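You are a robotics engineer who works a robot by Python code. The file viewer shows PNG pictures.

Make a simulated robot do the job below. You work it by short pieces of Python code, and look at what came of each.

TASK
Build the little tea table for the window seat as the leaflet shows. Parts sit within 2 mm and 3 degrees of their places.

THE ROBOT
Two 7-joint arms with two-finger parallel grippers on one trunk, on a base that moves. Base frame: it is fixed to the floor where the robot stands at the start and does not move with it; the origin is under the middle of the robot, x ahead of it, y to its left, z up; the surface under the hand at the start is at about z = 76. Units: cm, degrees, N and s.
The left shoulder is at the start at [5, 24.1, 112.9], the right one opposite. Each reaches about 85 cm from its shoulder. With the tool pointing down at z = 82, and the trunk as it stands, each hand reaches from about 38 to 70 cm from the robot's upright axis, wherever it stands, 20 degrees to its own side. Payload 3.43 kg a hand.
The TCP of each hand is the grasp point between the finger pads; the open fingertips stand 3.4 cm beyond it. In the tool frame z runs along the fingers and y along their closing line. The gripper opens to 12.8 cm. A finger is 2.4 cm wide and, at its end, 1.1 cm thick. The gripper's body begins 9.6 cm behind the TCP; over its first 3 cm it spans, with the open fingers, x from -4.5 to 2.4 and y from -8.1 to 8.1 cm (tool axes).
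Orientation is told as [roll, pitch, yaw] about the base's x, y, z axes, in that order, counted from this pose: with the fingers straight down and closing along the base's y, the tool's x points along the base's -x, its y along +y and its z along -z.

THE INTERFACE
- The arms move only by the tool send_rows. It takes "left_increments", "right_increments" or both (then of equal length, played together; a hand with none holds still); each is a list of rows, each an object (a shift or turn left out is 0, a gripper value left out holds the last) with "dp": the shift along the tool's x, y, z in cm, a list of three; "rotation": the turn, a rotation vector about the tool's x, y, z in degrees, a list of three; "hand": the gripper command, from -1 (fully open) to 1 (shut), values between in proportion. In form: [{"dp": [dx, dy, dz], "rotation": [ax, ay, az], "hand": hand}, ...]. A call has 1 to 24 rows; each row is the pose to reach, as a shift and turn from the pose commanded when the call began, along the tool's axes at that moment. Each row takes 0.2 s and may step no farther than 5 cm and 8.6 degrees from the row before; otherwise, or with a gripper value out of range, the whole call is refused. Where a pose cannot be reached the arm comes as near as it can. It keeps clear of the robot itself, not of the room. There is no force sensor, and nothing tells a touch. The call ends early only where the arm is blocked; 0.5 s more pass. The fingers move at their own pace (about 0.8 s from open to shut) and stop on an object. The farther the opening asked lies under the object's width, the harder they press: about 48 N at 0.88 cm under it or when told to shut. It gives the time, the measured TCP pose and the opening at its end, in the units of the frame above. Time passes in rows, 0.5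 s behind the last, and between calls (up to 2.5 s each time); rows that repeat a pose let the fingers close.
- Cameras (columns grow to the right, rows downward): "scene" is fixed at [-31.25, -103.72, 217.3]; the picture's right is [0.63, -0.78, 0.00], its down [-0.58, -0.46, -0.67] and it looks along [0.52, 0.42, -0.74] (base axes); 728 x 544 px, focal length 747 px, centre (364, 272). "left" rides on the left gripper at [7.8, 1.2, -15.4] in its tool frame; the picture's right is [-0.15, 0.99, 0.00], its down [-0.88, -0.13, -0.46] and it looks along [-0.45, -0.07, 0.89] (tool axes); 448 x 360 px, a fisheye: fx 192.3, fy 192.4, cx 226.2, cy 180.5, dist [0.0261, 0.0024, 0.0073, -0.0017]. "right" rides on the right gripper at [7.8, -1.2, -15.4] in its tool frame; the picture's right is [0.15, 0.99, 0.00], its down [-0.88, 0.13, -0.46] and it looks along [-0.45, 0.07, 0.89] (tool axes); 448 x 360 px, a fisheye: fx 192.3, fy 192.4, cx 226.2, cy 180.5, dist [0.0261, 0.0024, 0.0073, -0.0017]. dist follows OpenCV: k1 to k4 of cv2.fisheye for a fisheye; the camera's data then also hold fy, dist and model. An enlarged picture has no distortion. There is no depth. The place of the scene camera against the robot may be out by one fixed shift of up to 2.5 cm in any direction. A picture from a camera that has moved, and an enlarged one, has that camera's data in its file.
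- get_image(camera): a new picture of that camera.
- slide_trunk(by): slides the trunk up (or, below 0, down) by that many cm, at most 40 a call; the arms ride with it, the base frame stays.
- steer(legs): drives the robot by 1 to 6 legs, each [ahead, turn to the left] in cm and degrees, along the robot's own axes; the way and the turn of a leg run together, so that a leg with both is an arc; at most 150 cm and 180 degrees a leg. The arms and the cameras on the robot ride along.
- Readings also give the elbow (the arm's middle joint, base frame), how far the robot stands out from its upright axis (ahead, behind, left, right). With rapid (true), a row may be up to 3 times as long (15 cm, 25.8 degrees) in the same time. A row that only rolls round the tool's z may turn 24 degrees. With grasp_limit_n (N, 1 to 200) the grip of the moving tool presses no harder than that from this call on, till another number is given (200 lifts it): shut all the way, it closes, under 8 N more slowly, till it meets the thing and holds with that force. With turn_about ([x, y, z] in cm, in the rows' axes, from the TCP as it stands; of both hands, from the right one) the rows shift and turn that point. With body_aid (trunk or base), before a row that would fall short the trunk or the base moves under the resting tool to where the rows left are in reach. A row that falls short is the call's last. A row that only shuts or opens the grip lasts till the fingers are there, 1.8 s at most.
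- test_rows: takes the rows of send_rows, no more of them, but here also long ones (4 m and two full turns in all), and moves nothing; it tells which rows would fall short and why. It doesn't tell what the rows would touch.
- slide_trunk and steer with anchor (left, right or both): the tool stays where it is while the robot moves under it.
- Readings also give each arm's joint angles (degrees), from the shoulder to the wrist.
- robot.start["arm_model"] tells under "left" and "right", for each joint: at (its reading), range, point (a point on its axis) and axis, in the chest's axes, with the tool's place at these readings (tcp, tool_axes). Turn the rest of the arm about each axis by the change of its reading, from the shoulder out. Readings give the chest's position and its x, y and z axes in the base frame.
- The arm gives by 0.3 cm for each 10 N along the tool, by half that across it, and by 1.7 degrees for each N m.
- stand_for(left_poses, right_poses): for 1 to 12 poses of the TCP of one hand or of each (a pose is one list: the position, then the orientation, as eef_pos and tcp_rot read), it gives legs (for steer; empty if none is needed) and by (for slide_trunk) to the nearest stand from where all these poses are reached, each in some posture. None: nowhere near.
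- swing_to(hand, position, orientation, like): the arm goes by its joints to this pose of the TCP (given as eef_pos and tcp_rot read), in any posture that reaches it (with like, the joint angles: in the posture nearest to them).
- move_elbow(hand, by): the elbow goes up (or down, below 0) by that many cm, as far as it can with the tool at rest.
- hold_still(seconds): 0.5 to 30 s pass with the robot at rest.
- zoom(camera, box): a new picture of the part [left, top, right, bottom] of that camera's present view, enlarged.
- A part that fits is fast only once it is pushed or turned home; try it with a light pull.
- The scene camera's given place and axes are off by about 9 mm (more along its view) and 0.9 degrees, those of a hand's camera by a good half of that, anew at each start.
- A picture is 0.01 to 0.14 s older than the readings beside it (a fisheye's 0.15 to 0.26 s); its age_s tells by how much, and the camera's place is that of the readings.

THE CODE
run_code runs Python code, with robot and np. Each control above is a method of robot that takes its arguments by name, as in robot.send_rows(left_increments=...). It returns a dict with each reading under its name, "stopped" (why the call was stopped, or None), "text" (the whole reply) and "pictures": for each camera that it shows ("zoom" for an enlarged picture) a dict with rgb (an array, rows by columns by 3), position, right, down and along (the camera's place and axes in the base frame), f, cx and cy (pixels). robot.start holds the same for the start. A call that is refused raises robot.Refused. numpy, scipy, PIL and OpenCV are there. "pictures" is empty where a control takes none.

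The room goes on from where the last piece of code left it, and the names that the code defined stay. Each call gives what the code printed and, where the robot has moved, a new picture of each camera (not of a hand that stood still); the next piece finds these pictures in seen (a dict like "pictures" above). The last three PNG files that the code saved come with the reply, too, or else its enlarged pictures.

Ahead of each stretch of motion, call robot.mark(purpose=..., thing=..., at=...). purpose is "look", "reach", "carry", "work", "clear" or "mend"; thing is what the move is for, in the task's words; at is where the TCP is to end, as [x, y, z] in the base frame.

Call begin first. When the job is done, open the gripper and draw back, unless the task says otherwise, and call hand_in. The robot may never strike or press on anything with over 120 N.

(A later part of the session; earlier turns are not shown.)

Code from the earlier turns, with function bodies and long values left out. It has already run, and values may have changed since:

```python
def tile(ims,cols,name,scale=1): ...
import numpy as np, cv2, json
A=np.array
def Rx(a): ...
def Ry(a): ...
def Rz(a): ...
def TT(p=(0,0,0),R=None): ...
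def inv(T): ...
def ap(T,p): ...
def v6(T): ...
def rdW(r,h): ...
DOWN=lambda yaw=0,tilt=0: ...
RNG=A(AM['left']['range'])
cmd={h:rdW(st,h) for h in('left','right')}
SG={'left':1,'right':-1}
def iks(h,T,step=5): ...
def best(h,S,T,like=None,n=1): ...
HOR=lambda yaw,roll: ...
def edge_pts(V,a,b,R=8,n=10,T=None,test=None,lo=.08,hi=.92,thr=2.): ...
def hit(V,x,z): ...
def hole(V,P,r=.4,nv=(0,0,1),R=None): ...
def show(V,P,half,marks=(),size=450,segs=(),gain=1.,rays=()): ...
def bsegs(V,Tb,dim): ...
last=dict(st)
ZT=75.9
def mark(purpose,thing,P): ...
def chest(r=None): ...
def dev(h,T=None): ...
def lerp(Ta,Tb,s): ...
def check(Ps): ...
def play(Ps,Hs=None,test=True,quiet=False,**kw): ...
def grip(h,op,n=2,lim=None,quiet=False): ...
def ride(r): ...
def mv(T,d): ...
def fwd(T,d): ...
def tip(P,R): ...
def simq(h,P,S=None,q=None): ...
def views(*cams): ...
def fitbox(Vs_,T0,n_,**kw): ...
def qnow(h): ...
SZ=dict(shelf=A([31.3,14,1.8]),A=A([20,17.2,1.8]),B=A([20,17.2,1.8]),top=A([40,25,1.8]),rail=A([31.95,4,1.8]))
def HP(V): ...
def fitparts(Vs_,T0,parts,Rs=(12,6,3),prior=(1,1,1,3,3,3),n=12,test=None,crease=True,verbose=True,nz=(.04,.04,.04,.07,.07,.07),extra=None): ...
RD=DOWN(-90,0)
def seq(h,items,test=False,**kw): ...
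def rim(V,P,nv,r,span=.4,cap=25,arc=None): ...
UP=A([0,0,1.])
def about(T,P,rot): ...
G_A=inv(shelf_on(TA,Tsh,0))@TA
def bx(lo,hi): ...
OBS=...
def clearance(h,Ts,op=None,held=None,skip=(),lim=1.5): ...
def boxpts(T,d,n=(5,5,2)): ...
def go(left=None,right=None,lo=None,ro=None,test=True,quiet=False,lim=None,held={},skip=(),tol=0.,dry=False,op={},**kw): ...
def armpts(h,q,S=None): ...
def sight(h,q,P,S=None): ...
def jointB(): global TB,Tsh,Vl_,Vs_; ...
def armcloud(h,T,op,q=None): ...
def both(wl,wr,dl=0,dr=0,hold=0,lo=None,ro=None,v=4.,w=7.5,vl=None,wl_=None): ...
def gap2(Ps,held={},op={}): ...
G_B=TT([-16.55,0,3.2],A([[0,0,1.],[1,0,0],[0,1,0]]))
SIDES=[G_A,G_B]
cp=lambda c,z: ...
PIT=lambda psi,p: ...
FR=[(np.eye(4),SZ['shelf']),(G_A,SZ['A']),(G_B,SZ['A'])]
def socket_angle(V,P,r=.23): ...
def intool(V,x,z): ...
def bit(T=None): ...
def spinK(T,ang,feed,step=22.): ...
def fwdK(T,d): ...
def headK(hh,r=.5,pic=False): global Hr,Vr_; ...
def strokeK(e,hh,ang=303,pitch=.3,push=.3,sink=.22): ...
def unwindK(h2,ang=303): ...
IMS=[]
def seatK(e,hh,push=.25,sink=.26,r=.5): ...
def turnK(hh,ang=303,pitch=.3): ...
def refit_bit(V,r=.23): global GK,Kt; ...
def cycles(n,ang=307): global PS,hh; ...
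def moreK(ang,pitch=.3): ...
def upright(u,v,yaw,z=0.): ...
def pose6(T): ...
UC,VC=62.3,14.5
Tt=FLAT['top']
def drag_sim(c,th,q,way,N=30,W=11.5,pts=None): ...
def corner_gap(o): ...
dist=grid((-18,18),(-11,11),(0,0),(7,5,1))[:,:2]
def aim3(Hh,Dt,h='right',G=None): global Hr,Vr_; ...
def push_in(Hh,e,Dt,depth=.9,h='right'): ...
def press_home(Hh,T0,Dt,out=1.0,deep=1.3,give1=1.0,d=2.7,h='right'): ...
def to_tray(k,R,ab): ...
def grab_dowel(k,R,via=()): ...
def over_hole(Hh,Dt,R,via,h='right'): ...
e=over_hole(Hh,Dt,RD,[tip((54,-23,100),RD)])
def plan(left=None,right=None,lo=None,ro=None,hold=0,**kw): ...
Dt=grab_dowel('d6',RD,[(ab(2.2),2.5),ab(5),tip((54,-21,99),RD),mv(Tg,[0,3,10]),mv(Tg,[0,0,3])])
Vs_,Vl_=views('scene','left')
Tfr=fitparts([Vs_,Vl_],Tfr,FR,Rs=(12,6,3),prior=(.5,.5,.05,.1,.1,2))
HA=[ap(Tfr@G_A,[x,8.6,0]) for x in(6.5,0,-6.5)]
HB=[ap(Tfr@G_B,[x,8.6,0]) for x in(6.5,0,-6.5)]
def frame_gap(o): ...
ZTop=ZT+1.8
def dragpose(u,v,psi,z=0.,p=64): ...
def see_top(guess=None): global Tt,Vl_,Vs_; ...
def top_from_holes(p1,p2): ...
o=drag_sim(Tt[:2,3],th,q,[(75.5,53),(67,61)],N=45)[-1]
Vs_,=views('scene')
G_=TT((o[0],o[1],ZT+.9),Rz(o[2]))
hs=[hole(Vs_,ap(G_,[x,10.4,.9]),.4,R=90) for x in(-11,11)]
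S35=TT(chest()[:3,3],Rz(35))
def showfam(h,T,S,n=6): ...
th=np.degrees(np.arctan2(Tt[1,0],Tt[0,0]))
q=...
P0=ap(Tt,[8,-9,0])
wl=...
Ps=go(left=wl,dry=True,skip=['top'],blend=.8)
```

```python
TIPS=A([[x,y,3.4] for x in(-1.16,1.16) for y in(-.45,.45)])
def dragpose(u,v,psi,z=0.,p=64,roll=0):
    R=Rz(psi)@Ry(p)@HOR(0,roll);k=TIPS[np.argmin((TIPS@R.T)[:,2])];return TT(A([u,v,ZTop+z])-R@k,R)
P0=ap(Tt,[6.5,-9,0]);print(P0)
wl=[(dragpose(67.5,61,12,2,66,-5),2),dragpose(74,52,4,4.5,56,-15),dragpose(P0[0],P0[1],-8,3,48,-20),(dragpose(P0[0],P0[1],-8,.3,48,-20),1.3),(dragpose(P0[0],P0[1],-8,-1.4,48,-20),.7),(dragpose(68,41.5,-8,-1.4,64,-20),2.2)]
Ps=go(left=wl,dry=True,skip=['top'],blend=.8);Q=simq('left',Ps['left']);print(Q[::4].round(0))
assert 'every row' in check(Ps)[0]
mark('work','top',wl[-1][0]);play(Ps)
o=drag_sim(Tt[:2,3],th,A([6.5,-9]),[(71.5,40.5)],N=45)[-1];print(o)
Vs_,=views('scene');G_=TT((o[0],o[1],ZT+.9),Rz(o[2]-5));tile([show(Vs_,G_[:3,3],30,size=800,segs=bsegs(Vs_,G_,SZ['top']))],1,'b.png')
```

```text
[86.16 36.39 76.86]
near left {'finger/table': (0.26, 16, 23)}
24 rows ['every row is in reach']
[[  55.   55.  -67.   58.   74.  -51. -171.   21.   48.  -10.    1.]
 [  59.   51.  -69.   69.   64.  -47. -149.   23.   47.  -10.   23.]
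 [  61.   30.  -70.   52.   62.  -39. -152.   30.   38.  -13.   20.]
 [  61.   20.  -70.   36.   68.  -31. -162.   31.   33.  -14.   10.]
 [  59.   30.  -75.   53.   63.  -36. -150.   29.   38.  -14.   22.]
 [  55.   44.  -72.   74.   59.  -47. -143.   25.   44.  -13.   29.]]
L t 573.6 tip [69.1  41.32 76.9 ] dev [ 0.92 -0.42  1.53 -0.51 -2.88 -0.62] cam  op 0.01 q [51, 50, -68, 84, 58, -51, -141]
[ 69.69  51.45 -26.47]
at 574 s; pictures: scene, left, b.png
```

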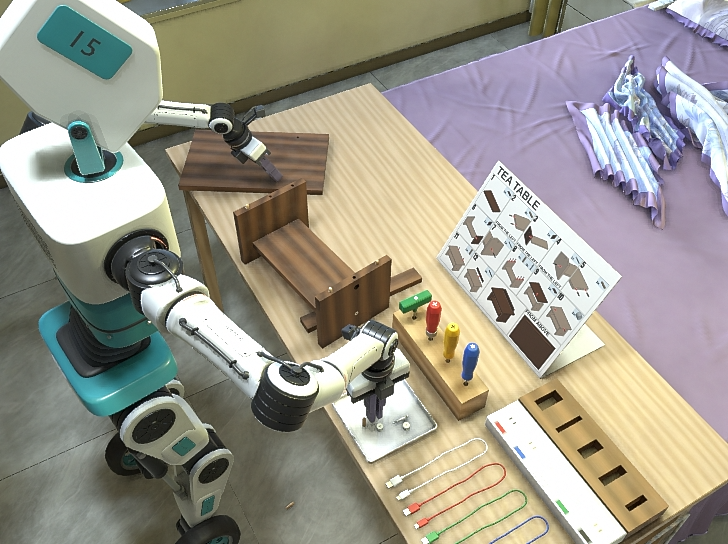

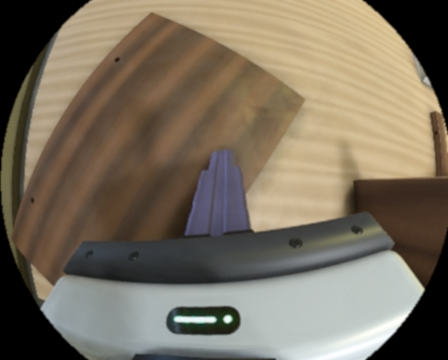

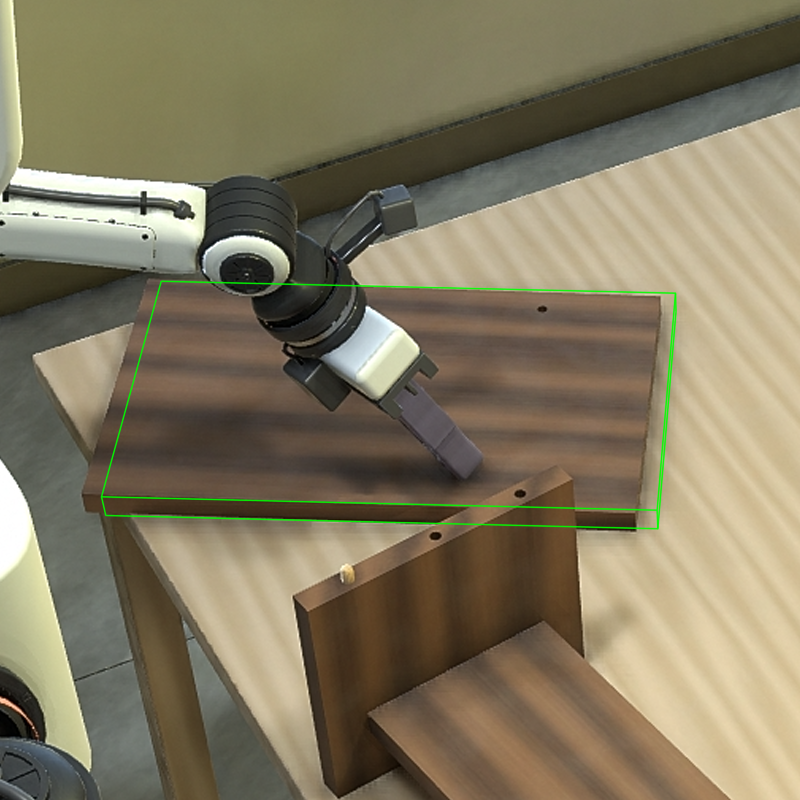

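```python
see_top(mv(G_,[-1.3,.7,0]));P=ap(HP(Vl_),TIPS[1]);q=ap(inv(Tt),P)[:2];th=np.degrees(np.arctan2(Tt[1,0],Tt[0,0]));print(q,P)
Re=Rz(th-10)[:2,:2];Pe=A([52.3,55.])+Re@q;print(Pe)
wl=[(dragpose(Pe[0]-.9,Pe[1]+.3,-14,-1.4,76,-20),2.)]
mark('work','top',wl[-1][0]);go(left=wl,skip=['top'],relax=False)
see_top(TT((52.3,55,ZT+.9),Rz(th-10)))
```

```text
fit [('scene', 62)] in 57 med 0.51 pos [68.57 52.09 76.86] d [ 0.17 -0.06  0.01  0.    0.   -0.95] sd [0.01 0.01 0.01 0.01 0.01 0.04]
top [68.57 52.09] -32.4 contact [69.18 40.64 77.97] [ 6.66 -9.34  1.11]
[ 6.95 -9.67] [69.25 40.2  78.04]
[50.91 43.17]
near left {'finger/table': (0.32, 1, 10)}
L t 576.1 tip [51.18 43.15 76.65] dev [ 1.11 -0.21  1.44  0.36 -2.54 -0.24] cam  op 0.01 q [43, 72, -70, 112, 61, -57, -139]
fit [('scene', 29)] in 26 med 0.39 pos [53.67 54.64 76.85] d [ 1.37 -0.36  0.    0.   -0.   -9.16] sd [0.01 0.02 0.01 0.01 0.01 0.07]
top [53.67 54.64] -51.6 contact [51.24 42.78 77.83] [ 7.79 -9.27  0.98]
at 576 s; pictures: scene, left, b.png
```

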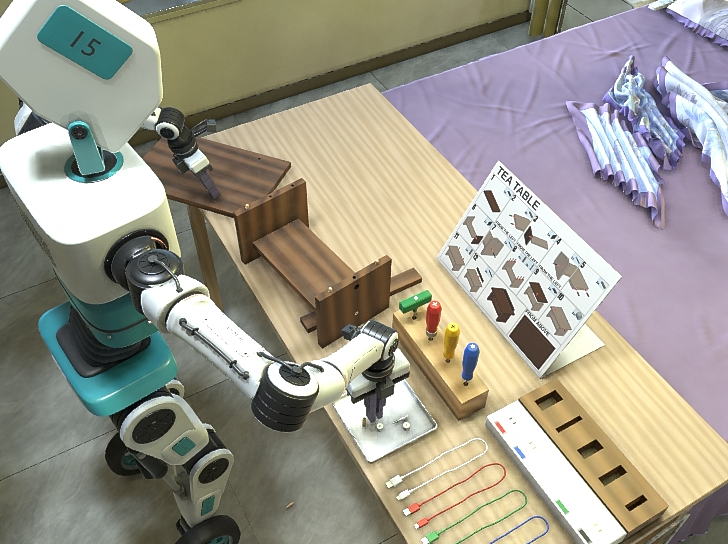

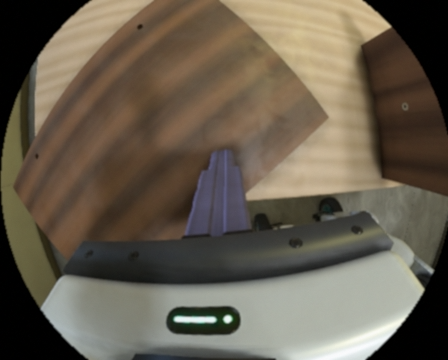

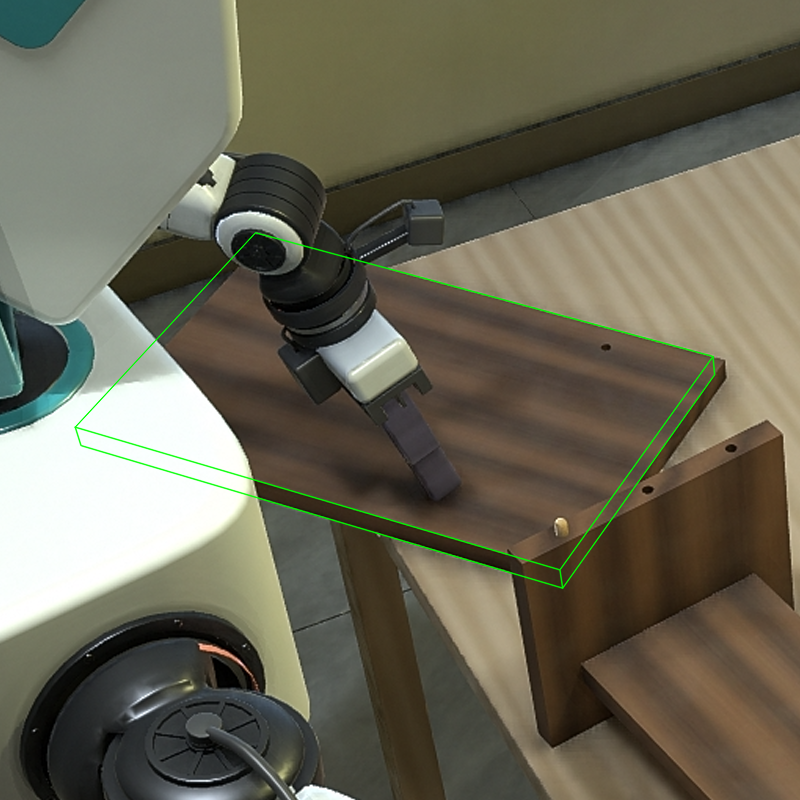

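```python
Tt=fitbox([Vs_,Vl_],Tt@TT((.9,0,0)),'top',prior=(2,2,.01,.01,.01,3),Rs=(20,10,4));print(Tt[:2,3])
X=edge_pts(Vl_,A([47.6,22,ZT]),A([47.6,38,ZT]),R=15,n=8);print(A([hit(Vl_,x,ZT) for x in X])[:,0])
P=ap(HP(Vl_),TIPS[1]);q=ap(inv(Tt),P)[:2];th=np.degrees(np.arctan2(Tt[1,0],Tt[0,0]))
du=(A([52.3,0])+Rz(th-2.5)[:2,:2]@q)[0]-P[0];print(du,P[0]+du)
assert P[0]+du>48.2
T=mv(cmd['left'],[du,1.,0]);mark('work','top',T);seq('left',[(T,4,None)])
Vs_,Vl_=views('scene','left');Tt=fitbox([Vs_,Vl_],TT(Tt[:3,3]+[du+.5,1,0],Rz(th-2.5)),'top',prior=(2,2,.01,.01,.01,3),Rs=(20,10,4));th=np.degrees(np.arctan2(Tt[1,0],Tt[0,0]));print(th);OBS['top']=(Tt,SZ['top'])
print('fingertip corner at depth 5',ap(Tt,[1.16,-7.5,0]))
tile([show(Vs_,Tt[:3,3],30,size=800,segs=bsegs(Vs_,Tt,SZ['top']))],1,'b.png')
```

```text
fit [('scene', 35), ('left', 29)] in 56 med 0.55 pos [54.29 53.85 76.85] d [ 0.07 -0.09 -0.    0.01  0.    0.05] sd [0.01 0.02 0.01 0.01 0.01 0.08] [ 0.09  0.08  0.02 -0.29  0.27  0.22]
[54.29 53.85]
[47.32 47.33 47.35 47.37 47.38 47.41 47.43 47.44]
-2.493905180300615 48.90149547230967
L t 577.2 tip [48.68 44.15 76.65] dev [ 1.25 -0.53  1.46 -0.29 -2.91 -0.62] cam  op 0.01 q [40, 77, -70, 115, 61, -53, -139]
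fit [('scene', 36), ('left', 29)] in 62 med 0.28 pos [52.8  54.35 76.85] d [ 0.51 -0.5  -0.   -0.   -0.   -1.27] sd [0.01 0.02 0.01 0.01 0.01 0.06] [ 0.13  0.08 -0.03  0.05  0.01  0.08]
-55.291639688109385
fingertip corner at depth 5 [47.3  49.12 76.85]
at 577 s; pictures: scene, left, b.png
```

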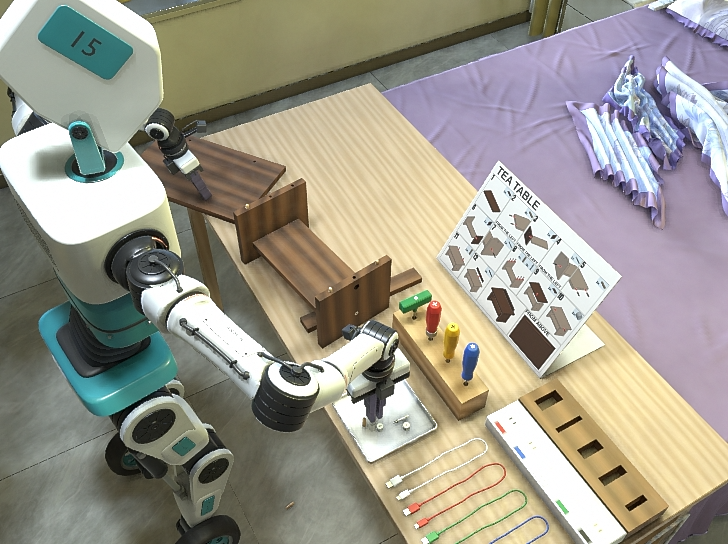

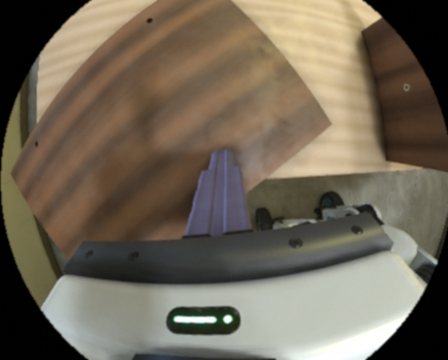

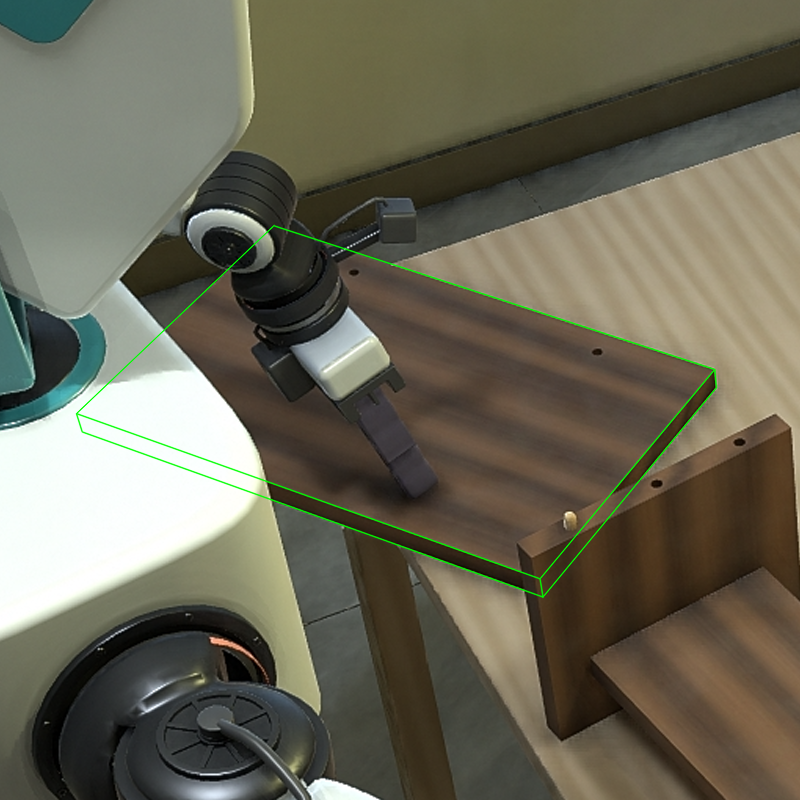

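```python
C=rdW(last,'left');Cr=cmd['right']
mark('clear','top',mv(C,[0,0,8]))
go(left=[(mv(C,[0,0,2]),1.5),tip((49,42,86),Rz(-14)@Ry(68)@HOR(0,-35))],right=[(mv(Cr,[0,0,3]),2.5),mv(Cr,[0,0,12]),tip((55,-30,101),RD)],skip=['top'],held={'right':[Dt]})
mark('carry','dowel',HA[0]+[0,0,5])
ride(robot.steer(legs=[[0,27.5]]))
```

```text
L t 579.6 tip [49. 42. 86.] dev [-0.08 -0.05 -0.19  0.23  0.06 -0.28] cam  op 0.01 q [42, 87, -66, 128, 64, -53, -120]
R t 579.6 tip [ 55. -30. 101.] dev [-0.02 -0.15 -0.19  0.1   0.2  -0.1 ] cam  op 0.61 q [102, 83, -92, 118, -84, 98, -47]
chest [ 14.28   3.82 122.1    0.     0.    35.1 ]
L t 581.6 tip [27.61 53.68 86.  ] dev [-0.19 -0.07 -0.21  0.17  0.16  0.22] cam  op 0.01 q [42, 87, -66, 128, 63, -53, -119]
R t 581.6 tip [ 65.96  -7.55 101.  ] dev [-0.03 -0.23 -0.04 -0.09  0.18 -0.1 ] cam  op 0.61 q [102, 83, -92, 118, -84, 98, -47]
at 582 s; pictures: scene, right, left
```

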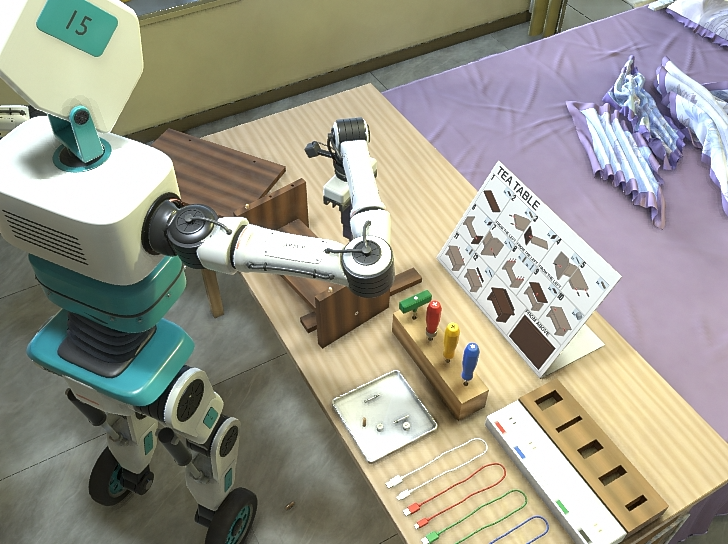

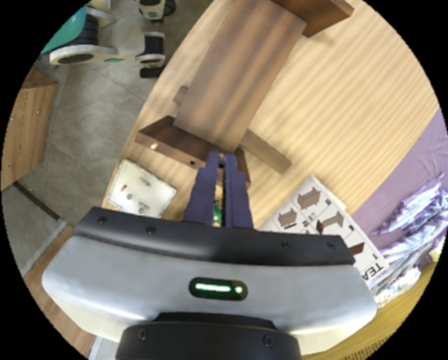

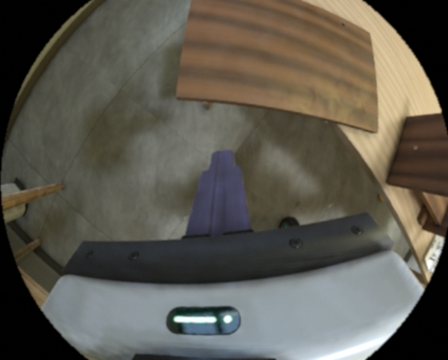

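```python
IMS.clear();Hh=HA[0]-[0,0,.06];R=DOWN(-82)
Th=TT(Hh+[0,0,.6]-R@Dt,R);mark('carry','dowel',mv(Th,[0,0,-1.2]))
go(right=[mv(Th,[0,-3,3.5]),(Th,1.2)],held={'right':[Dt]},hold=3,quiet=True)
e=aim3(Hh,Dt)
if np.hypot(*e[:2])>.1:
    seq('right',[(mv(cmd['right'],[.85*e[0],.85*e[1],e[2]+.4]),2,None),(None,2,None)],quiet=True);e=aim3(Hh,Dt)
tile(IMS,5,'b.png')
```

```text
Traceback (most recent call last):
  File "code180", line 3, in <module>
    go(right=[mv(Th,[0,-3,3.5]),(Th,1.2)],held={'right':[Dt]},hold=3,quiet=True)
    ~~^^^^^^^^^^^^^^^^^^^^^^^^^^^^^^^^^^^^^^^^^^^^^^^^^^^^^^^^^^^^^^^^^^^^^^^^^^
RuntimeError: would touch {'held/A': (-0.46, 10, 14)}
at 582 s; pictures: none, as the robot has not moved
```

```python
go(right=[mv(Th,[0,-3,3.5]),(Th,1.2)],held={'right':[Dt]},hold=3,quiet=True,skip=[('held','A')])
e=aim3(Hh,Dt)
if np.hypot(*e[:2])>.1:
    seq('right',[(mv(cmd['right'],[.85*e[0],.85*e[1],e[2]+.4]),2,None),(None,2,None)],quiet=True);e=aim3(Hh,Dt)
tile(IMS,5,'b.png')
```

```text
hole from tip [-0.12  0.44 -0.51] score 0.67 hole [65.52 20.8 ]
  hole from tip [-0.01  0.   -0.38] score 0.28 hole [65.49 20.88]
at 586 s; pictures: scene, right, b.png
```

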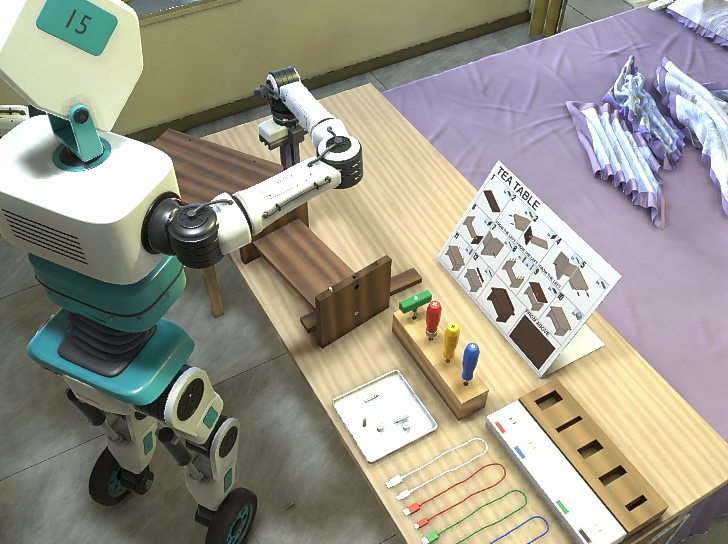

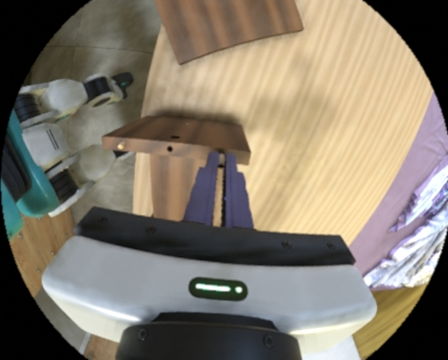

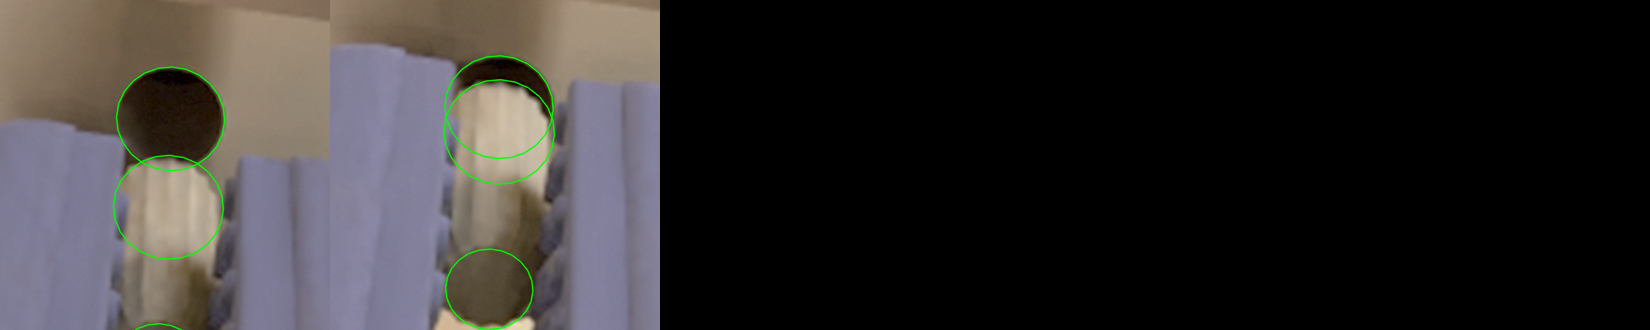

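```python
T0,dz=push_in(Hh,e,Dt)
if dz<.6:ab=press_home(Hh,T0,Dt)
Vs_,Vl_=views('scene','left');Tt=fitbox([Vs_,Vl_],Tt,'top',prior=(1,1,.01,.01,.01,2),Rs=(12,6,3),nz=(.2,.2,.1,.15,.15,.15));th=np.degrees(np.arctan2(Tt[1,0],Tt[0,0]));OBS['top']=(Tt,SZ['top'])
OBS['table']=bx((47.4,-90,72.8),(118,71.2,75.95))
RP=HOR(th+90,-90);TP=tip(ap(Tt,[-.3,-8,0]),RP);TPp=fwd(TP,-7)
wl=[tip((35,50,84),Rz(22)@Ry(40)@HOR(0,-70)),fwd(TP,-8.5),TPp]
Ps=go(left=wl,lo=4.6,dry=True);print(simq('left',Ps['left'])[::2].round(0))
```

```text
entered: give 0.16
  pressed: give 2.47 fingertips from hole [0.24 0.26 0.98]
fit [('scene', 16), ('left', 42)] in 58 med 0.13 pos [52.75 54.35 76.85] d [-0.05  0.01  0.    0.   -0.   -0.12] sd [0.02 0.03 0.01 0.01 0.01 0.06] [ 0.01  0.13 -0.03 -0.07  0.03 -0.03]
16 rows ['every row is in reach']
[[  18.   85.  -40.  127.   63.  -54. -119.    8.   55.   -3.   17.]
 [   3.   84.  -31.  129.   51.  -46. -102.    7.   55.   -4.   15.]
 [   3.   82.  -37.  131.   31.  -40.  -76.    7.   55.   -6.   13.]
 [ -11.   71.  -27.  132.   12.  -42.  -60.    5.   53.  -11.   12.]
 [ -21.   55.  -23.  128.  -11.  -38.  -49.    0.   49.  -18.   16.]
 [ -30.   30.  -16.  118.  -39.  -20.  -40.   -7.   39.  -24.   26.]
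 [ -32.   -0.   -1.  102.  -21.   11.  -77.  -10.   24.  -27.   23.]
 [ -26.   -3.   -4.   86.    4.   30.  -98.   -7.   22.  -29.   20.]]
at 592 s; pictures: scene, right
```

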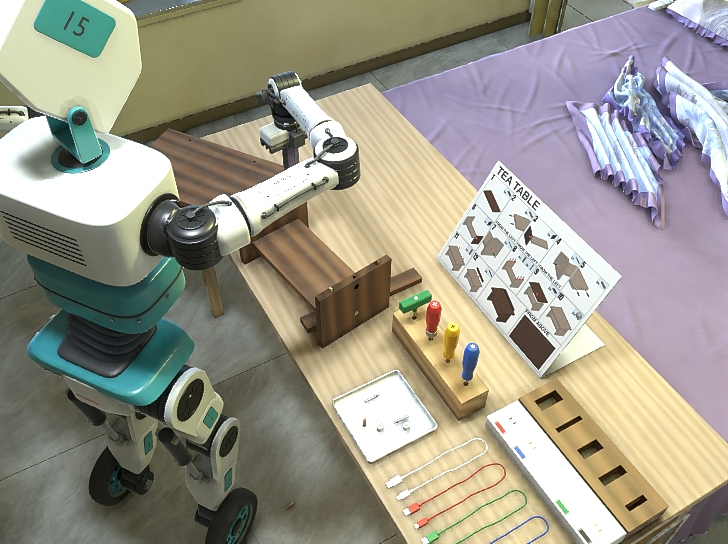

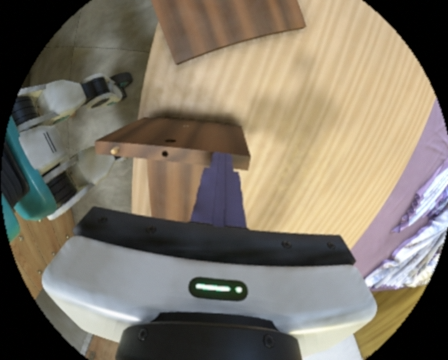

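```python
yF=np.degrees(np.arctan2(*(HA[0]-HA[2])[1::-1]));print(yF,qnow('right'))
for yw in(yF,yF-180):
    q=best('right',chest(),tip(HB[1]-[0,0,4.5],DOWN(yw)),like=qnow('right'));print(q.round(0))
RB=DOWN(yF-180);TBg=tip(HB[1]+[0,.15,-4.5],RB)
wr=[(ab(2.2),2.5),ab(5),tip((65,2,99),DOWN(-135)),mv(TBg,[0,0,8])]
wl=[tip((35,51,86),Rz(20)@Ry(38)@HOR(0,-70)),mv(fwd(TP,-7.5),[0,0,4]),TPp]
mark('reach','top',TP)
Ps=go(left=wl,right=wr,dry=True,op={'left':4.6,'right':4.5});print(simq('right',Ps['right'])[::4].round(0))
go(left=wl,right=wr,lo=[(.2,4.6)],ro=[(.4,4.5)],hold=2,skip=[('finger','A')])
Vs_,Vl_,Vr_=views('scene','left','right');Tt=fitbox([Vs_,Vl_],Tt,'top',prior=(.3,.3,.02,.02,.02,.5),Rs=(12,6,3),nz=(.2,.2,.1,.15,.15,.15))
print('top in left tool',v6(inv(HP(Vl_))@Tt@TT((0,0,0),Rx(90)@Ry(0))))
tile([show(Vl_,ap(Tt,[0,-12.5,0]),9,size=700,segs=bsegs(Vl_,Tt,SZ['top']),gain=1.4)],1,'b.png')
```

```text
8.289767401312995 [ 92.   30.2 -95.2  82.9 -87.2  86.6 -10. ]
[  76.   94.  -90.  123.  -97.   78. -123.    5.  -55.    0.   21.]
[ 76.  94. -90. 123. -97.  78.  57.   5. -55.   0.  21.]
16 rows ['every row is in reach', 'every row is in reach']
[[  93.   30.  -96.   84.  -86.   86.  -10.   33.  -38.    1.   29.]
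 [ 103.   43. -101.   97.  -81.   86.    9.   29.  -44.    5.   29.]
 [ 117.   60. -116.  112.  -79.   83.   33.   21.  -50.    7.   31.]
 [ 116.   83. -112.  122.  -86.   91.   51.   10.  -55.    2.   22.]]
L t 597.0 tip [40.23 46.08 76.85] dev [-0.12  0.06 -0.13  0.3   0.09  0.11] cam  op 4.63 q [4, 35, -72, 85, -88, -68, 39]
R t 597.0 tip [ 63.93 -12.89  96.82] dev [ 0.07 -0.13 -0.1   0.27  0.24  0.11] cam  op 4.49 q [97, 96, -94, 125, -88, 93, 56]
fit [('scene', 30), ('left', 38)] in 68 med 0.17 pos [52.75 54.36 76.85] d [-0.    0.    0.   -0.    0.   -0.04] sd [0.01 0.02 0.02 0.02 0.02 0.06] [-0.   -0.14 -0.01 -0.31  0.01 -0.03]
top in left tool [ -0.41   0.26  18.48   0.34 179.82   0.58]
at 597 s; pictures: scene, right, left, b.png
```

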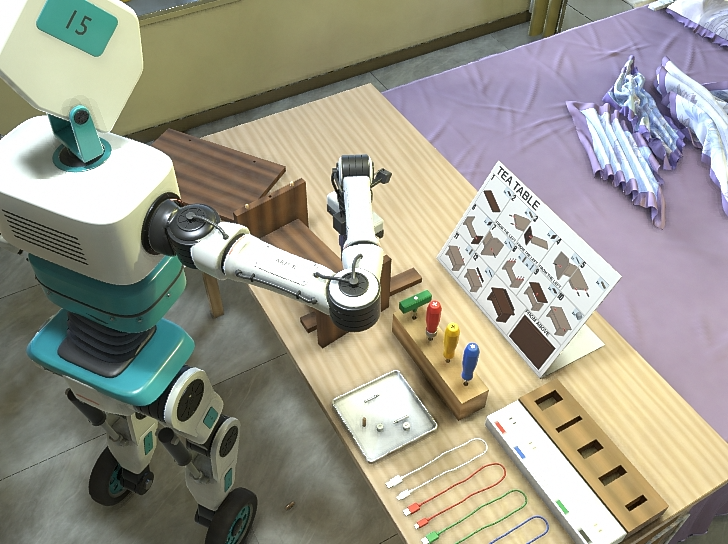

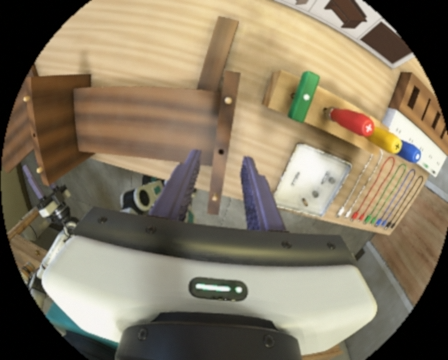

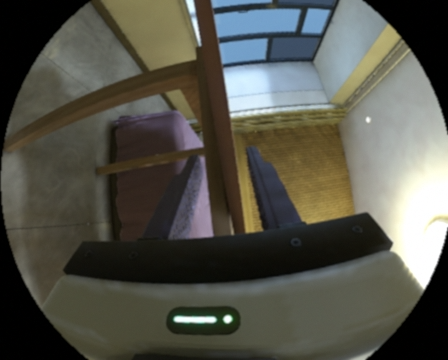

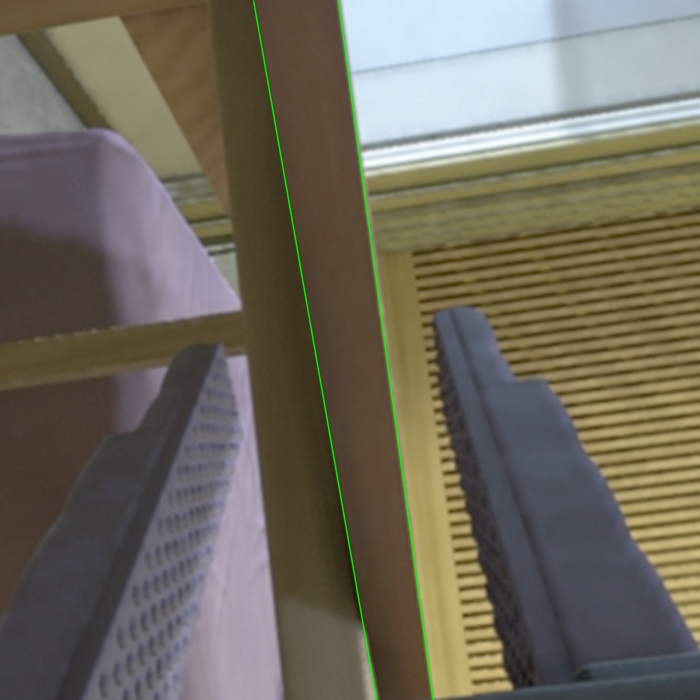

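```python
T1=mv(fwd(cmd['left'],7.1),[0,0,.24]);mark('reach','top',T1)
print(clearance('left',[T1],4.6,skip=['top']))
seq('left',[(T1,5,None),(None,1,0),(None,1,None)])
Vl_,=views('left');G_t=inv(HP(Vl_))@Tt;print(v6(G_t))
up=about(mv(T1,[0,0,2.5]),ap(T1,[0,0,3.4]),-2.5*np.cross(UP,T1[:3,2]));mark('carry','top',up)
seq('left',[(up,5,None),(mv(up,[0,3,2.5]),3,None),(None,2,None)])
Vs_,Vl_=views('scene','left');Tt=fitbox([Vs_,Vl_],HP(Vl_)@G_t,'top',prior=(.5,.5,.5,2,2,2),Rs=(20,10,4),nz=(.1,.1,.1,.1,.1,.1));print('in hand',v6(inv(G_t)@inv(HP(Vl_))@Tt),'normal',Tt[:3,2])
tile([show(Vs_,Tt[:3,3],28,size=700,segs=bsegs(Vs_,Tt,SZ['top']))],1,'b.png')
```

```text
{'finger/table': (0.66, 0, 1)}
L t 599.3 tip [46.08 50.12 77.09] dev [-0.05  0.06 -0.12  0.11  0.2   0.21] cam  op 1.8 q [12, 31, -69, 78, -85, -61, 40]
[ -0.36  -0.08  11.31  -0.03 127.13 127.08]
L t 602.5 tip [45.99 53.05 82.09] dev [-0.23  0.13 -0.18  0.11  0.2   0.21] cam  op 1.81 q [13, 38, -67, 87, -82, -60, 37]
fit [('scene', 47), ('left', 12)] in 59 med 0.17 pos [52.61 57.29 82.15] d [ 0.1  -0.13  0.05 -0.    0.27 -0.06] sd [0.02 0.07 0.06 0.04 0.04 0.04] [-0.    0.    0.06  0.03  0.01 -0.04]
in hand [ 0.17 -0.04  0.05 -0.2   0.2  -0.07] normal [-0.03 -0.02  1.  ]
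at 602 s; pictures: scene, left, b.png
```

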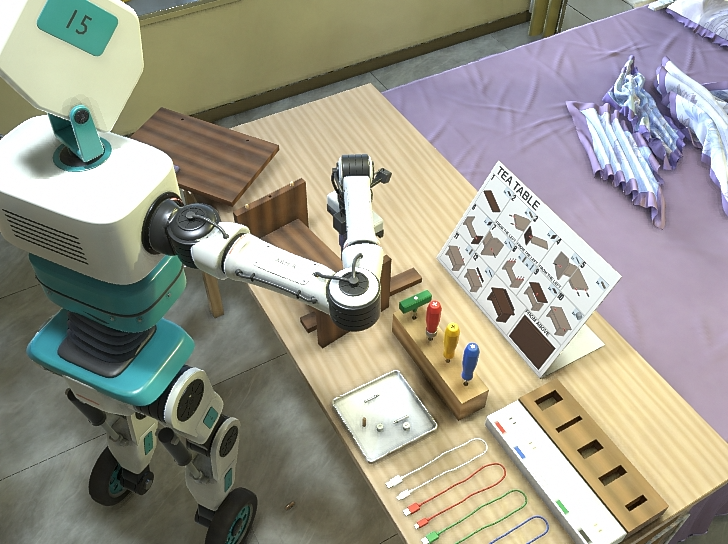

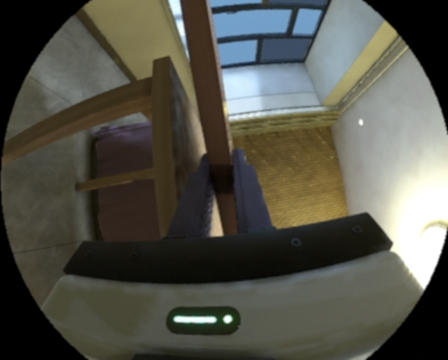

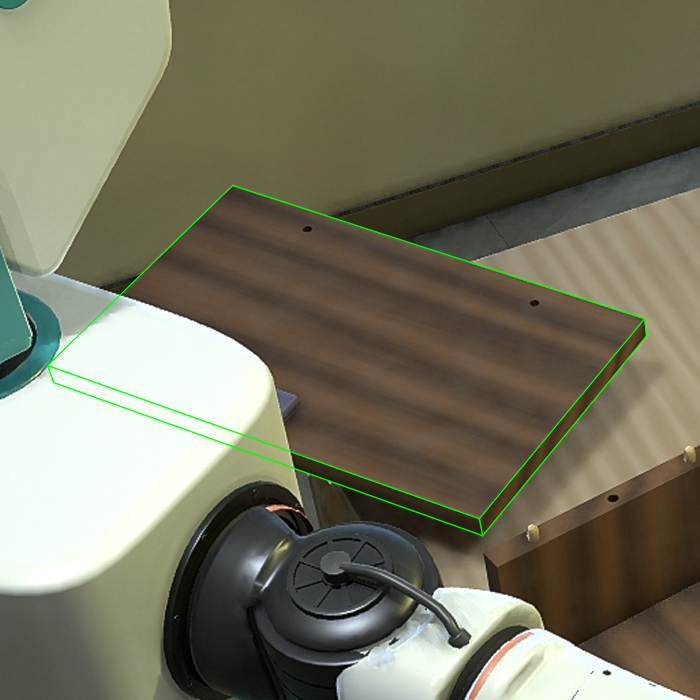

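```python
G_t=inv(HP(Vl_))@Tt;tp=boxpts(G_t,SZ['top'],(9,6,2));OBS.pop('top')
Vr_,=views('right');Hr=HP(Vr_);d_=dev('right',Hr);Pm=rim(Vr_,HB[1],UP,.4,span=.5);print(Pm,HB[1],d_)
off=np.r_[(Pm-HB[1])[:2],0];TBg=mv(tip(Pm-[0,0,4.6],RB),-d_[:3]*[1,1,0])
TLa=tip((46,56,96),Rz(30)@Ry(12)@HOR(0,-90))
mark('reach','side B',TBg)
go(left=[TLa],right=[(TBg,2)],held={'left':tp},skip=[('finger','B')],quiet=True)
grip('right',0,n=2)
F0=mv(Tfr,off-[0,0,.1]);Gf=inv(F0)@cmd['right'];F1=mv(upright(62.8,15.,-3),[0,0,F0[2,3]-ZT-5.4])
def tilted(F,a): return F@TT((17.45,0,-5.4),Ry(a))@TT((-17.45,0,5.4))
print(ap(tilted(F0,5.5),[-17.45,0,-5.4]))
fp=np.vstack([boxpts(inv(Gf)@G,SZ['A'],(7,4,2)) for G in SIDES])
wr=[(tilted(F0,5.5)@Gf,1.1),(tilted(lerp(F0,F1,.5),5.5)@Gf,2.2),(tilted(F1,5.5)@Gf,2.2),(tilted(F1,-.1)@Gf,.8)]
Ps=go(right=wr,dry=True,held={'right':fp},skip=['A','B','shelf'],blend=.8)
```

```text
[ 63.97 -12.85  93.32] [ 63.93 -13.04  93.32] [ 0.   -0.04 -0.16  0.24  0.34  0.07]
R t 605.8 tip [ 63.96 -12.81  88.72] dev [-0.06 -0.15 -0.22  0.07  0.21  0.21] cam  op 1.79 q [88, 94, -101, 123, -97, 79, 56]
[ 64.08 -13.59  79.36]
near right {'held/table': (-0.0, 13, 14), 'held/rail': (0.82, 1, 14)}
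15 rows ['every row is in reach']
at 606 s; pictures: scene, right, left
```

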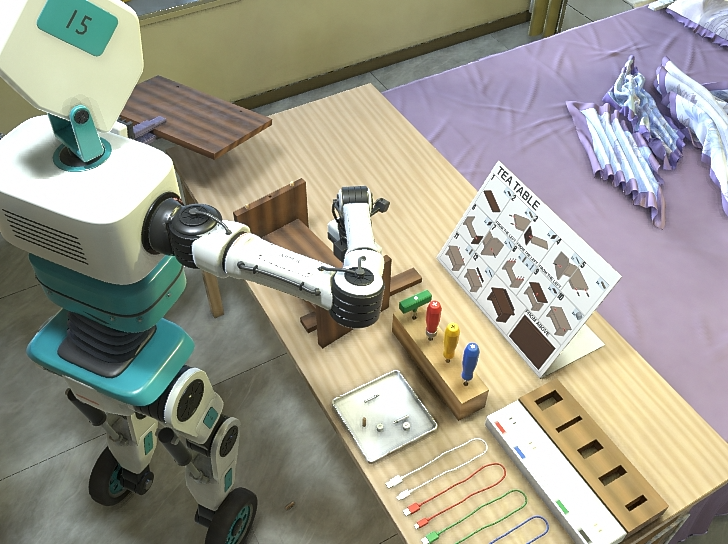

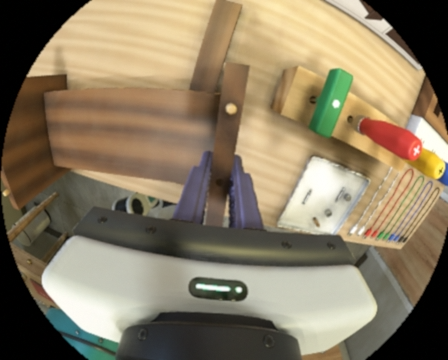

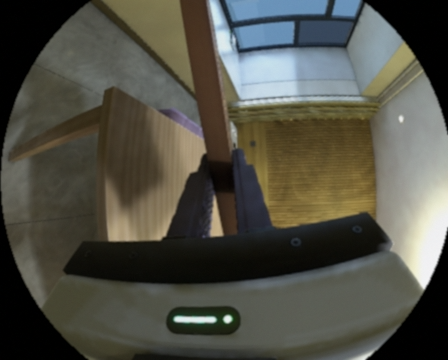

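```python
mark('mend','shelf with its two sides',wr[-1][0]);play(Ps)
Vs_,Vr_,Vl_=views('scene','right','left');Tfr=fitparts([Vs_,Vr_],F1,FR,Rs=(20,10,4),prior=(1,1,.2,.5,.5,3));print(Tfr[:3,2])
tile([show(Vs_,Tfr[:3,3],28,size=700,segs=sum([bsegs(Vs_,Tfr@G,d) for G,d in FR],[]))],1,'b.png')
```

```text
R t 609.2 tip [61.94 -1.51 88.65] dev [ 0.1  -0.02 -0.04 -0.12  0.18  0.36] cam  op 1.79 q [89, 74, -102, 123, -97, 79, 88]
fit [('scene', 76), ('right', 79)] in 139 med 0.28 pos [62.81 14.85 81.43] d [ 0.01 -0.15  0.03  0.14 -0.06  0.26] sd [0.01 0.03 0.03 0.05 0.04 0.02] [-0.03  0.12 -0.01  0.18 -0.01  0.12]
[-0. -0.  1.]
at 609 s; pictures: scene, right, b.png
```

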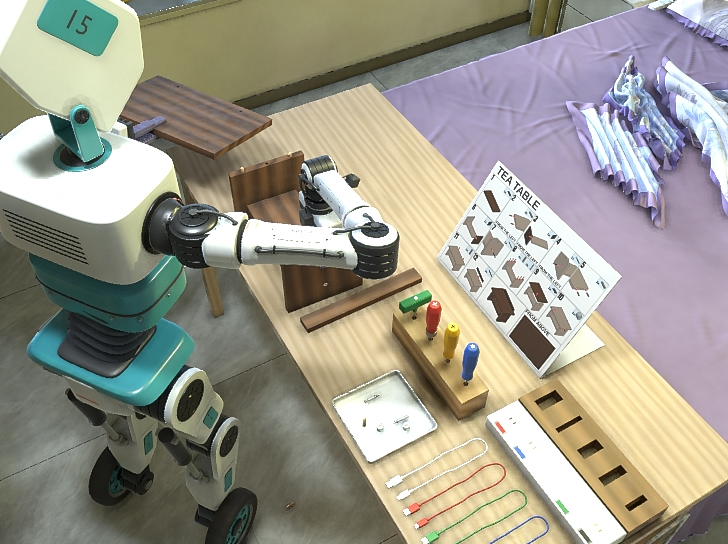

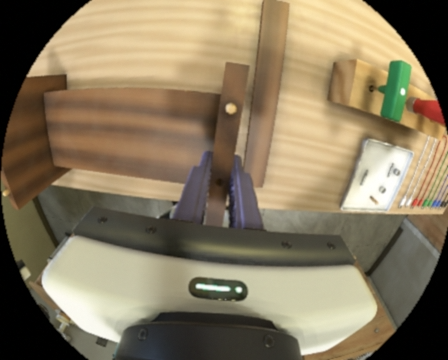

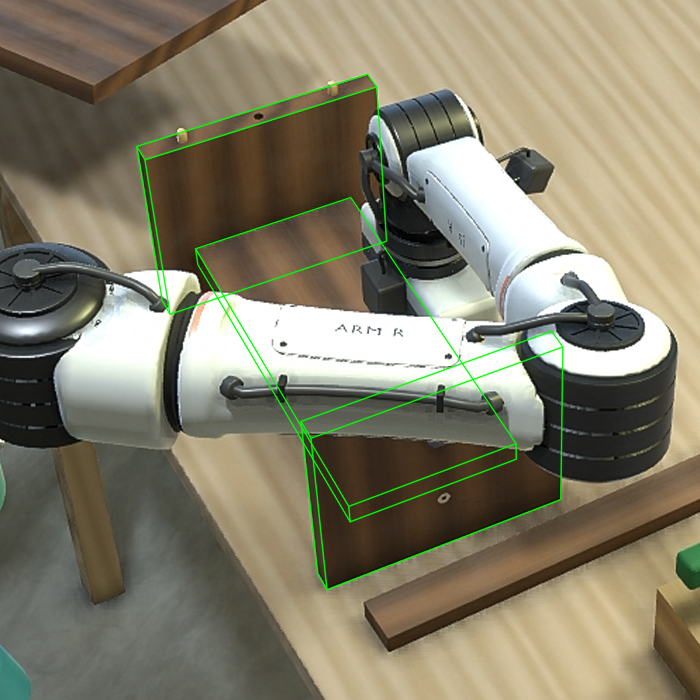

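```python
def set_frame(T):
    global Tfr,HA,HB
    Tfr=T;OBS.update(shelf=(Tfr,SZ['shelf']),A=(Tfr@G_A@TT((0,.5,0)),SZ['A']+[0,1,0]),B=(Tfr@G_B@TT((0,.5,0)),SZ['A']+[0,1,0]))
    HA=[ap(Tfr@G_A,[x,8.6,0]) for x in(6.5,0,-6.5)];HB=[ap(Tfr@G_B,[x,8.6,0]) for x in(6.5,0,-6.5)]
yF=np.degrees(np.arctan2(-Tfr[0,0],Tfr[1,0]));set_frame(upright(Tfr[0,3],Tfr[1,3],yF,.05));print(yF)
ZE=Tfr[2,3]+11.8
def top_on(gap,flip=False,du=0,dv=0):
    """pose of the top over the frame; its -x end over side A when face up"""
    return TT([Tfr[0,3]+du,Tfr[1,3]+dv,ZE+gap+.9],Rz(yF-90)@(Ry(180) if flip else np.eye(3)))
TF=top_on(1.0,True,dv=-1)@inv(G_t);print(TF.round(2))
PR=lambda P,psi,p,roll:tip(P,Rz(psi)@Ry(p)@HOR(0,roll))
wl=[PR((47,56,107),25,38,-125),PR((47,54,111),18,50,-180),PR((50,46,108),8,36,-235),PR((55,28,104),0,8,-268),mv(TF,[0,2,4]),(mv(TF,[0,0,.8]),1.8),(mv(TF,[0,0,-.1]),.6)]
Cr=cmd['right'];wr=[(mv(Cr,[0,0,6.5]),2.5),mv(Cr,[0,-3,9.5]),tip((60,-22,98),PIT(0,75)),tip((58,-33,90),PIT(0,50))]
Ps,Hs=both(wl,wr,dr=3,hold=2,ro=[(0,4.5)],vl=3.5,wl_=7);print(len(Ps['left']),check(Ps),gap2(Ps,{'left':tp}))
print(clearance('left',Ps['left'],held=tp,lim=4),clearance('right',Ps['right'][3:],4.5));print(simq('left',Ps['left'])[::4].round(0));print(simq('right',Ps['right'])[::4].round(0))
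Sx=inv(chest());print('nearest to the body axis',min(np.hypot(*ap(Sx@T,tp)[:,:2].T).min() for T in Ps['left']))
```

```text
-2.743900802681099
[[-0.05 -0.    1.   51.54]
 [-1.   -0.   -0.05 13.92]
 [ 0.   -1.   -0.   95.11]
 [ 0.    0.    0.    1.  ]]
38 ['every row is in reach', 'right hand would fall short: row 9, 10, 11, 12, 13, 14, 15, 16, 17, 18, 19, 20, 21, 22, 23, 24 (row 9: joint 4 at its end (1 is at the shoulder); short by 7.4 cm and 12.0 degrees; another posture of the arm reaches the last pose; with body_aid the robot looks for a place from which the rows are in reach)'] [32. 32. 33. 33. 34. 36. 38. 43. 45. 45. 43. 58. 59. 59. 60. 42. 42. 42. 42. 42. 42. 42. 41. 39. 36. 34. 31. 29. 28. 27. 25. 23. 22. 21. 21. 21. 21. 21.]
{'held/A': (-0.76, 20, 38), 'held/B': (-0.1, 35, 38)} {'finger/B': (1.18, 2, 35)}
[[ 23.  62. -56. 125. -28. -51.  -0.  12.  51. -15.  19.]
 [ 48.  65. -55. 131.  24. -64.  -5.  17.  51.  -9.  13.]
 [ 71.  63. -60. 124.  54. -73.   8.  20.  51.  -4.  20.]
 [ 82.  60. -63. 119.  67. -78.  31.  22.  50.  -2.  25.]
 [ 79.  60. -62. 121.  69. -72.  58.  22.  50.  -2.  23.]
 [ 68.  60. -59. 129.  55. -65.  93.  21.  50.  -5.  15.]
 [ 45.  48. -59. 138.  16. -58. 127.  21.  46. -15.   6.]
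 [ 16.  25. -62. 130. -29. -46. 140.  14.  35. -27.  14.]
 [  6.  14. -70. 115. -61. -37. 157.   9.  30. -30.  15.]
 [  1.  12. -66. 112. -66. -31. 158.   6.  29. -31.  14.]]
[[  85.   74.  -98.  123.  -98.   80.   88.   15.  -53.   -1.   21.]
 [  92.   74. -100.  124.  -94.   83.   88.   15.  -53.   -0.   20.]
 [ 138.   93. -130.  134.  -90.   96.   79.    6.  -55.   -1.   10.]
 [  nan   nan   nan   nan   nan   nan   nan   nan   nan   nan   nan]
 [  38.  139. -118.  140.  -48.  -29.  -32.   -9.  -46.   17.    4.]
 [  38.  139. -118.  140.  -48.  -29.  -32.   -9.  -46.   17.    4.]
 [  38.  139. -118.  140.  -48.  -29.  -32.   -9.  -46.   17.    4.]
 [  38.  139. -118.  140.  -48.  -29.  -32.   -9.  -46.   17.    4.]
 [  38.  139. -118.  140.  -48.  -29.  -32.   -9.  -46.   17.    4.]
 [  38.  139. -118.  140.  -48.  -29.  -32.   -9.  -46.   17.    4.]]
nearest to the body axis 35.235043963278336
at 609 s; pictures: scene
```

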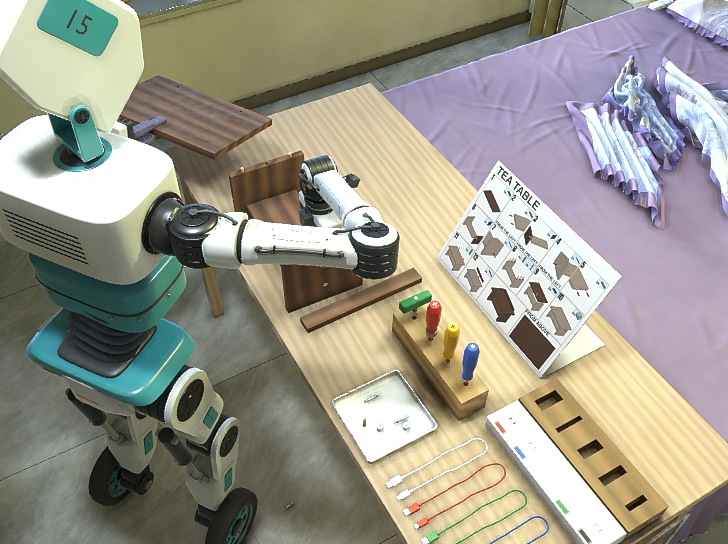

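```python
wl=[PR((47,57,107),25,38,-125),PR((47,57,112),18,50,-180),PR((50,52,111),10,36,-235),PR((56,40,106),3,12,-266),PR((56,25,102),0,2,-270),mv(TF,[0,1.5,4]),(mv(TF,[0,0,.8]),1.8),(mv(TF,[0,0,-.1]),.6)]
wr=[(mv(Cr,[0,0,6.5]),2.5),mv(Cr,[0,-3,9]),tip((62,-24,96),PIT(0,90)),tip((58,-34,87),PIT(0,86))]
Ps,Hs=both(wl,wr,dr=3,hold=2,ro=[(0,4.5),(12,1.3)],vl=3.5,wl_=7);ck=check(Ps);print(len(Ps['left']),ck,gap2(Ps,{'left':tp}).min())
cl=clearance('left',Ps['left'][:-9],held=tp,lim=6);print(cl,clearance('right',Ps['right'][3:],4.5));print(simq('left',Ps['left'])[::4,[3,5,6,10]].round(0).T)
assert all('every' in c for c in ck) and min([v[0] for v in cl.values()]+[9])>2
mark('carry','top',TF);play(Ps,Hs)
Vs_,Vl_,Vr_=views('scene','left','right');Tt=fitbox([Vs_,Vl_],HP(Vl_)@G_t,'top',prior=(.7,.7,.2,1,1,3),Rs=(30,15,8,4),nz=(.1,.1,.1,.1,.1,.1));print('in hand',v6(inv(G_t)@inv(HP(Vl_))@Tt),'normal',Tt[:3,2])
tile([show(Vs_,Tt[:3,3],24,size=900,segs=bsegs(Vs_,Tt,SZ['top']))]+[show(Vs_,ap(Tt,[x,0,-.9]),2,size=450) for x in(-16.55,16.55)],2,'b.png')
```

```text
41 ['every row is in reach', 'every row is in reach'] 22.0
{'held/A': (-0.45, 23, 32)} {'finger/B': (1.18, 2, 38)}
[[125. 130. 122. 114. 115. 121. 130. 130. 124. 113. 112.]
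 [-51. -63. -71. -75. -70. -61. -47. -44. -29. -14. -13.]
 [ -0.  -6.   6.  26.  51.  84. 123. 133. 124. 127. 129.]
 [ 19.  14.  22.  30.  29.  23.  14.  14.  20.  24.  24.]]
Traceback (most recent call last):
  File "code188", line 5, in <module>
    assert all('every' in c for c in ck) and min([v[0] for v in cl.values()]+[9])>2
           ^^^^^^^^^^^^^^^^^^^^^^^^^^^^^^^^^^^^^^^^^^^^^^^^^^^^^^^^^^^^^^^^^^^^^^^^
AssertionError
at 609 s; pictures: scene
```

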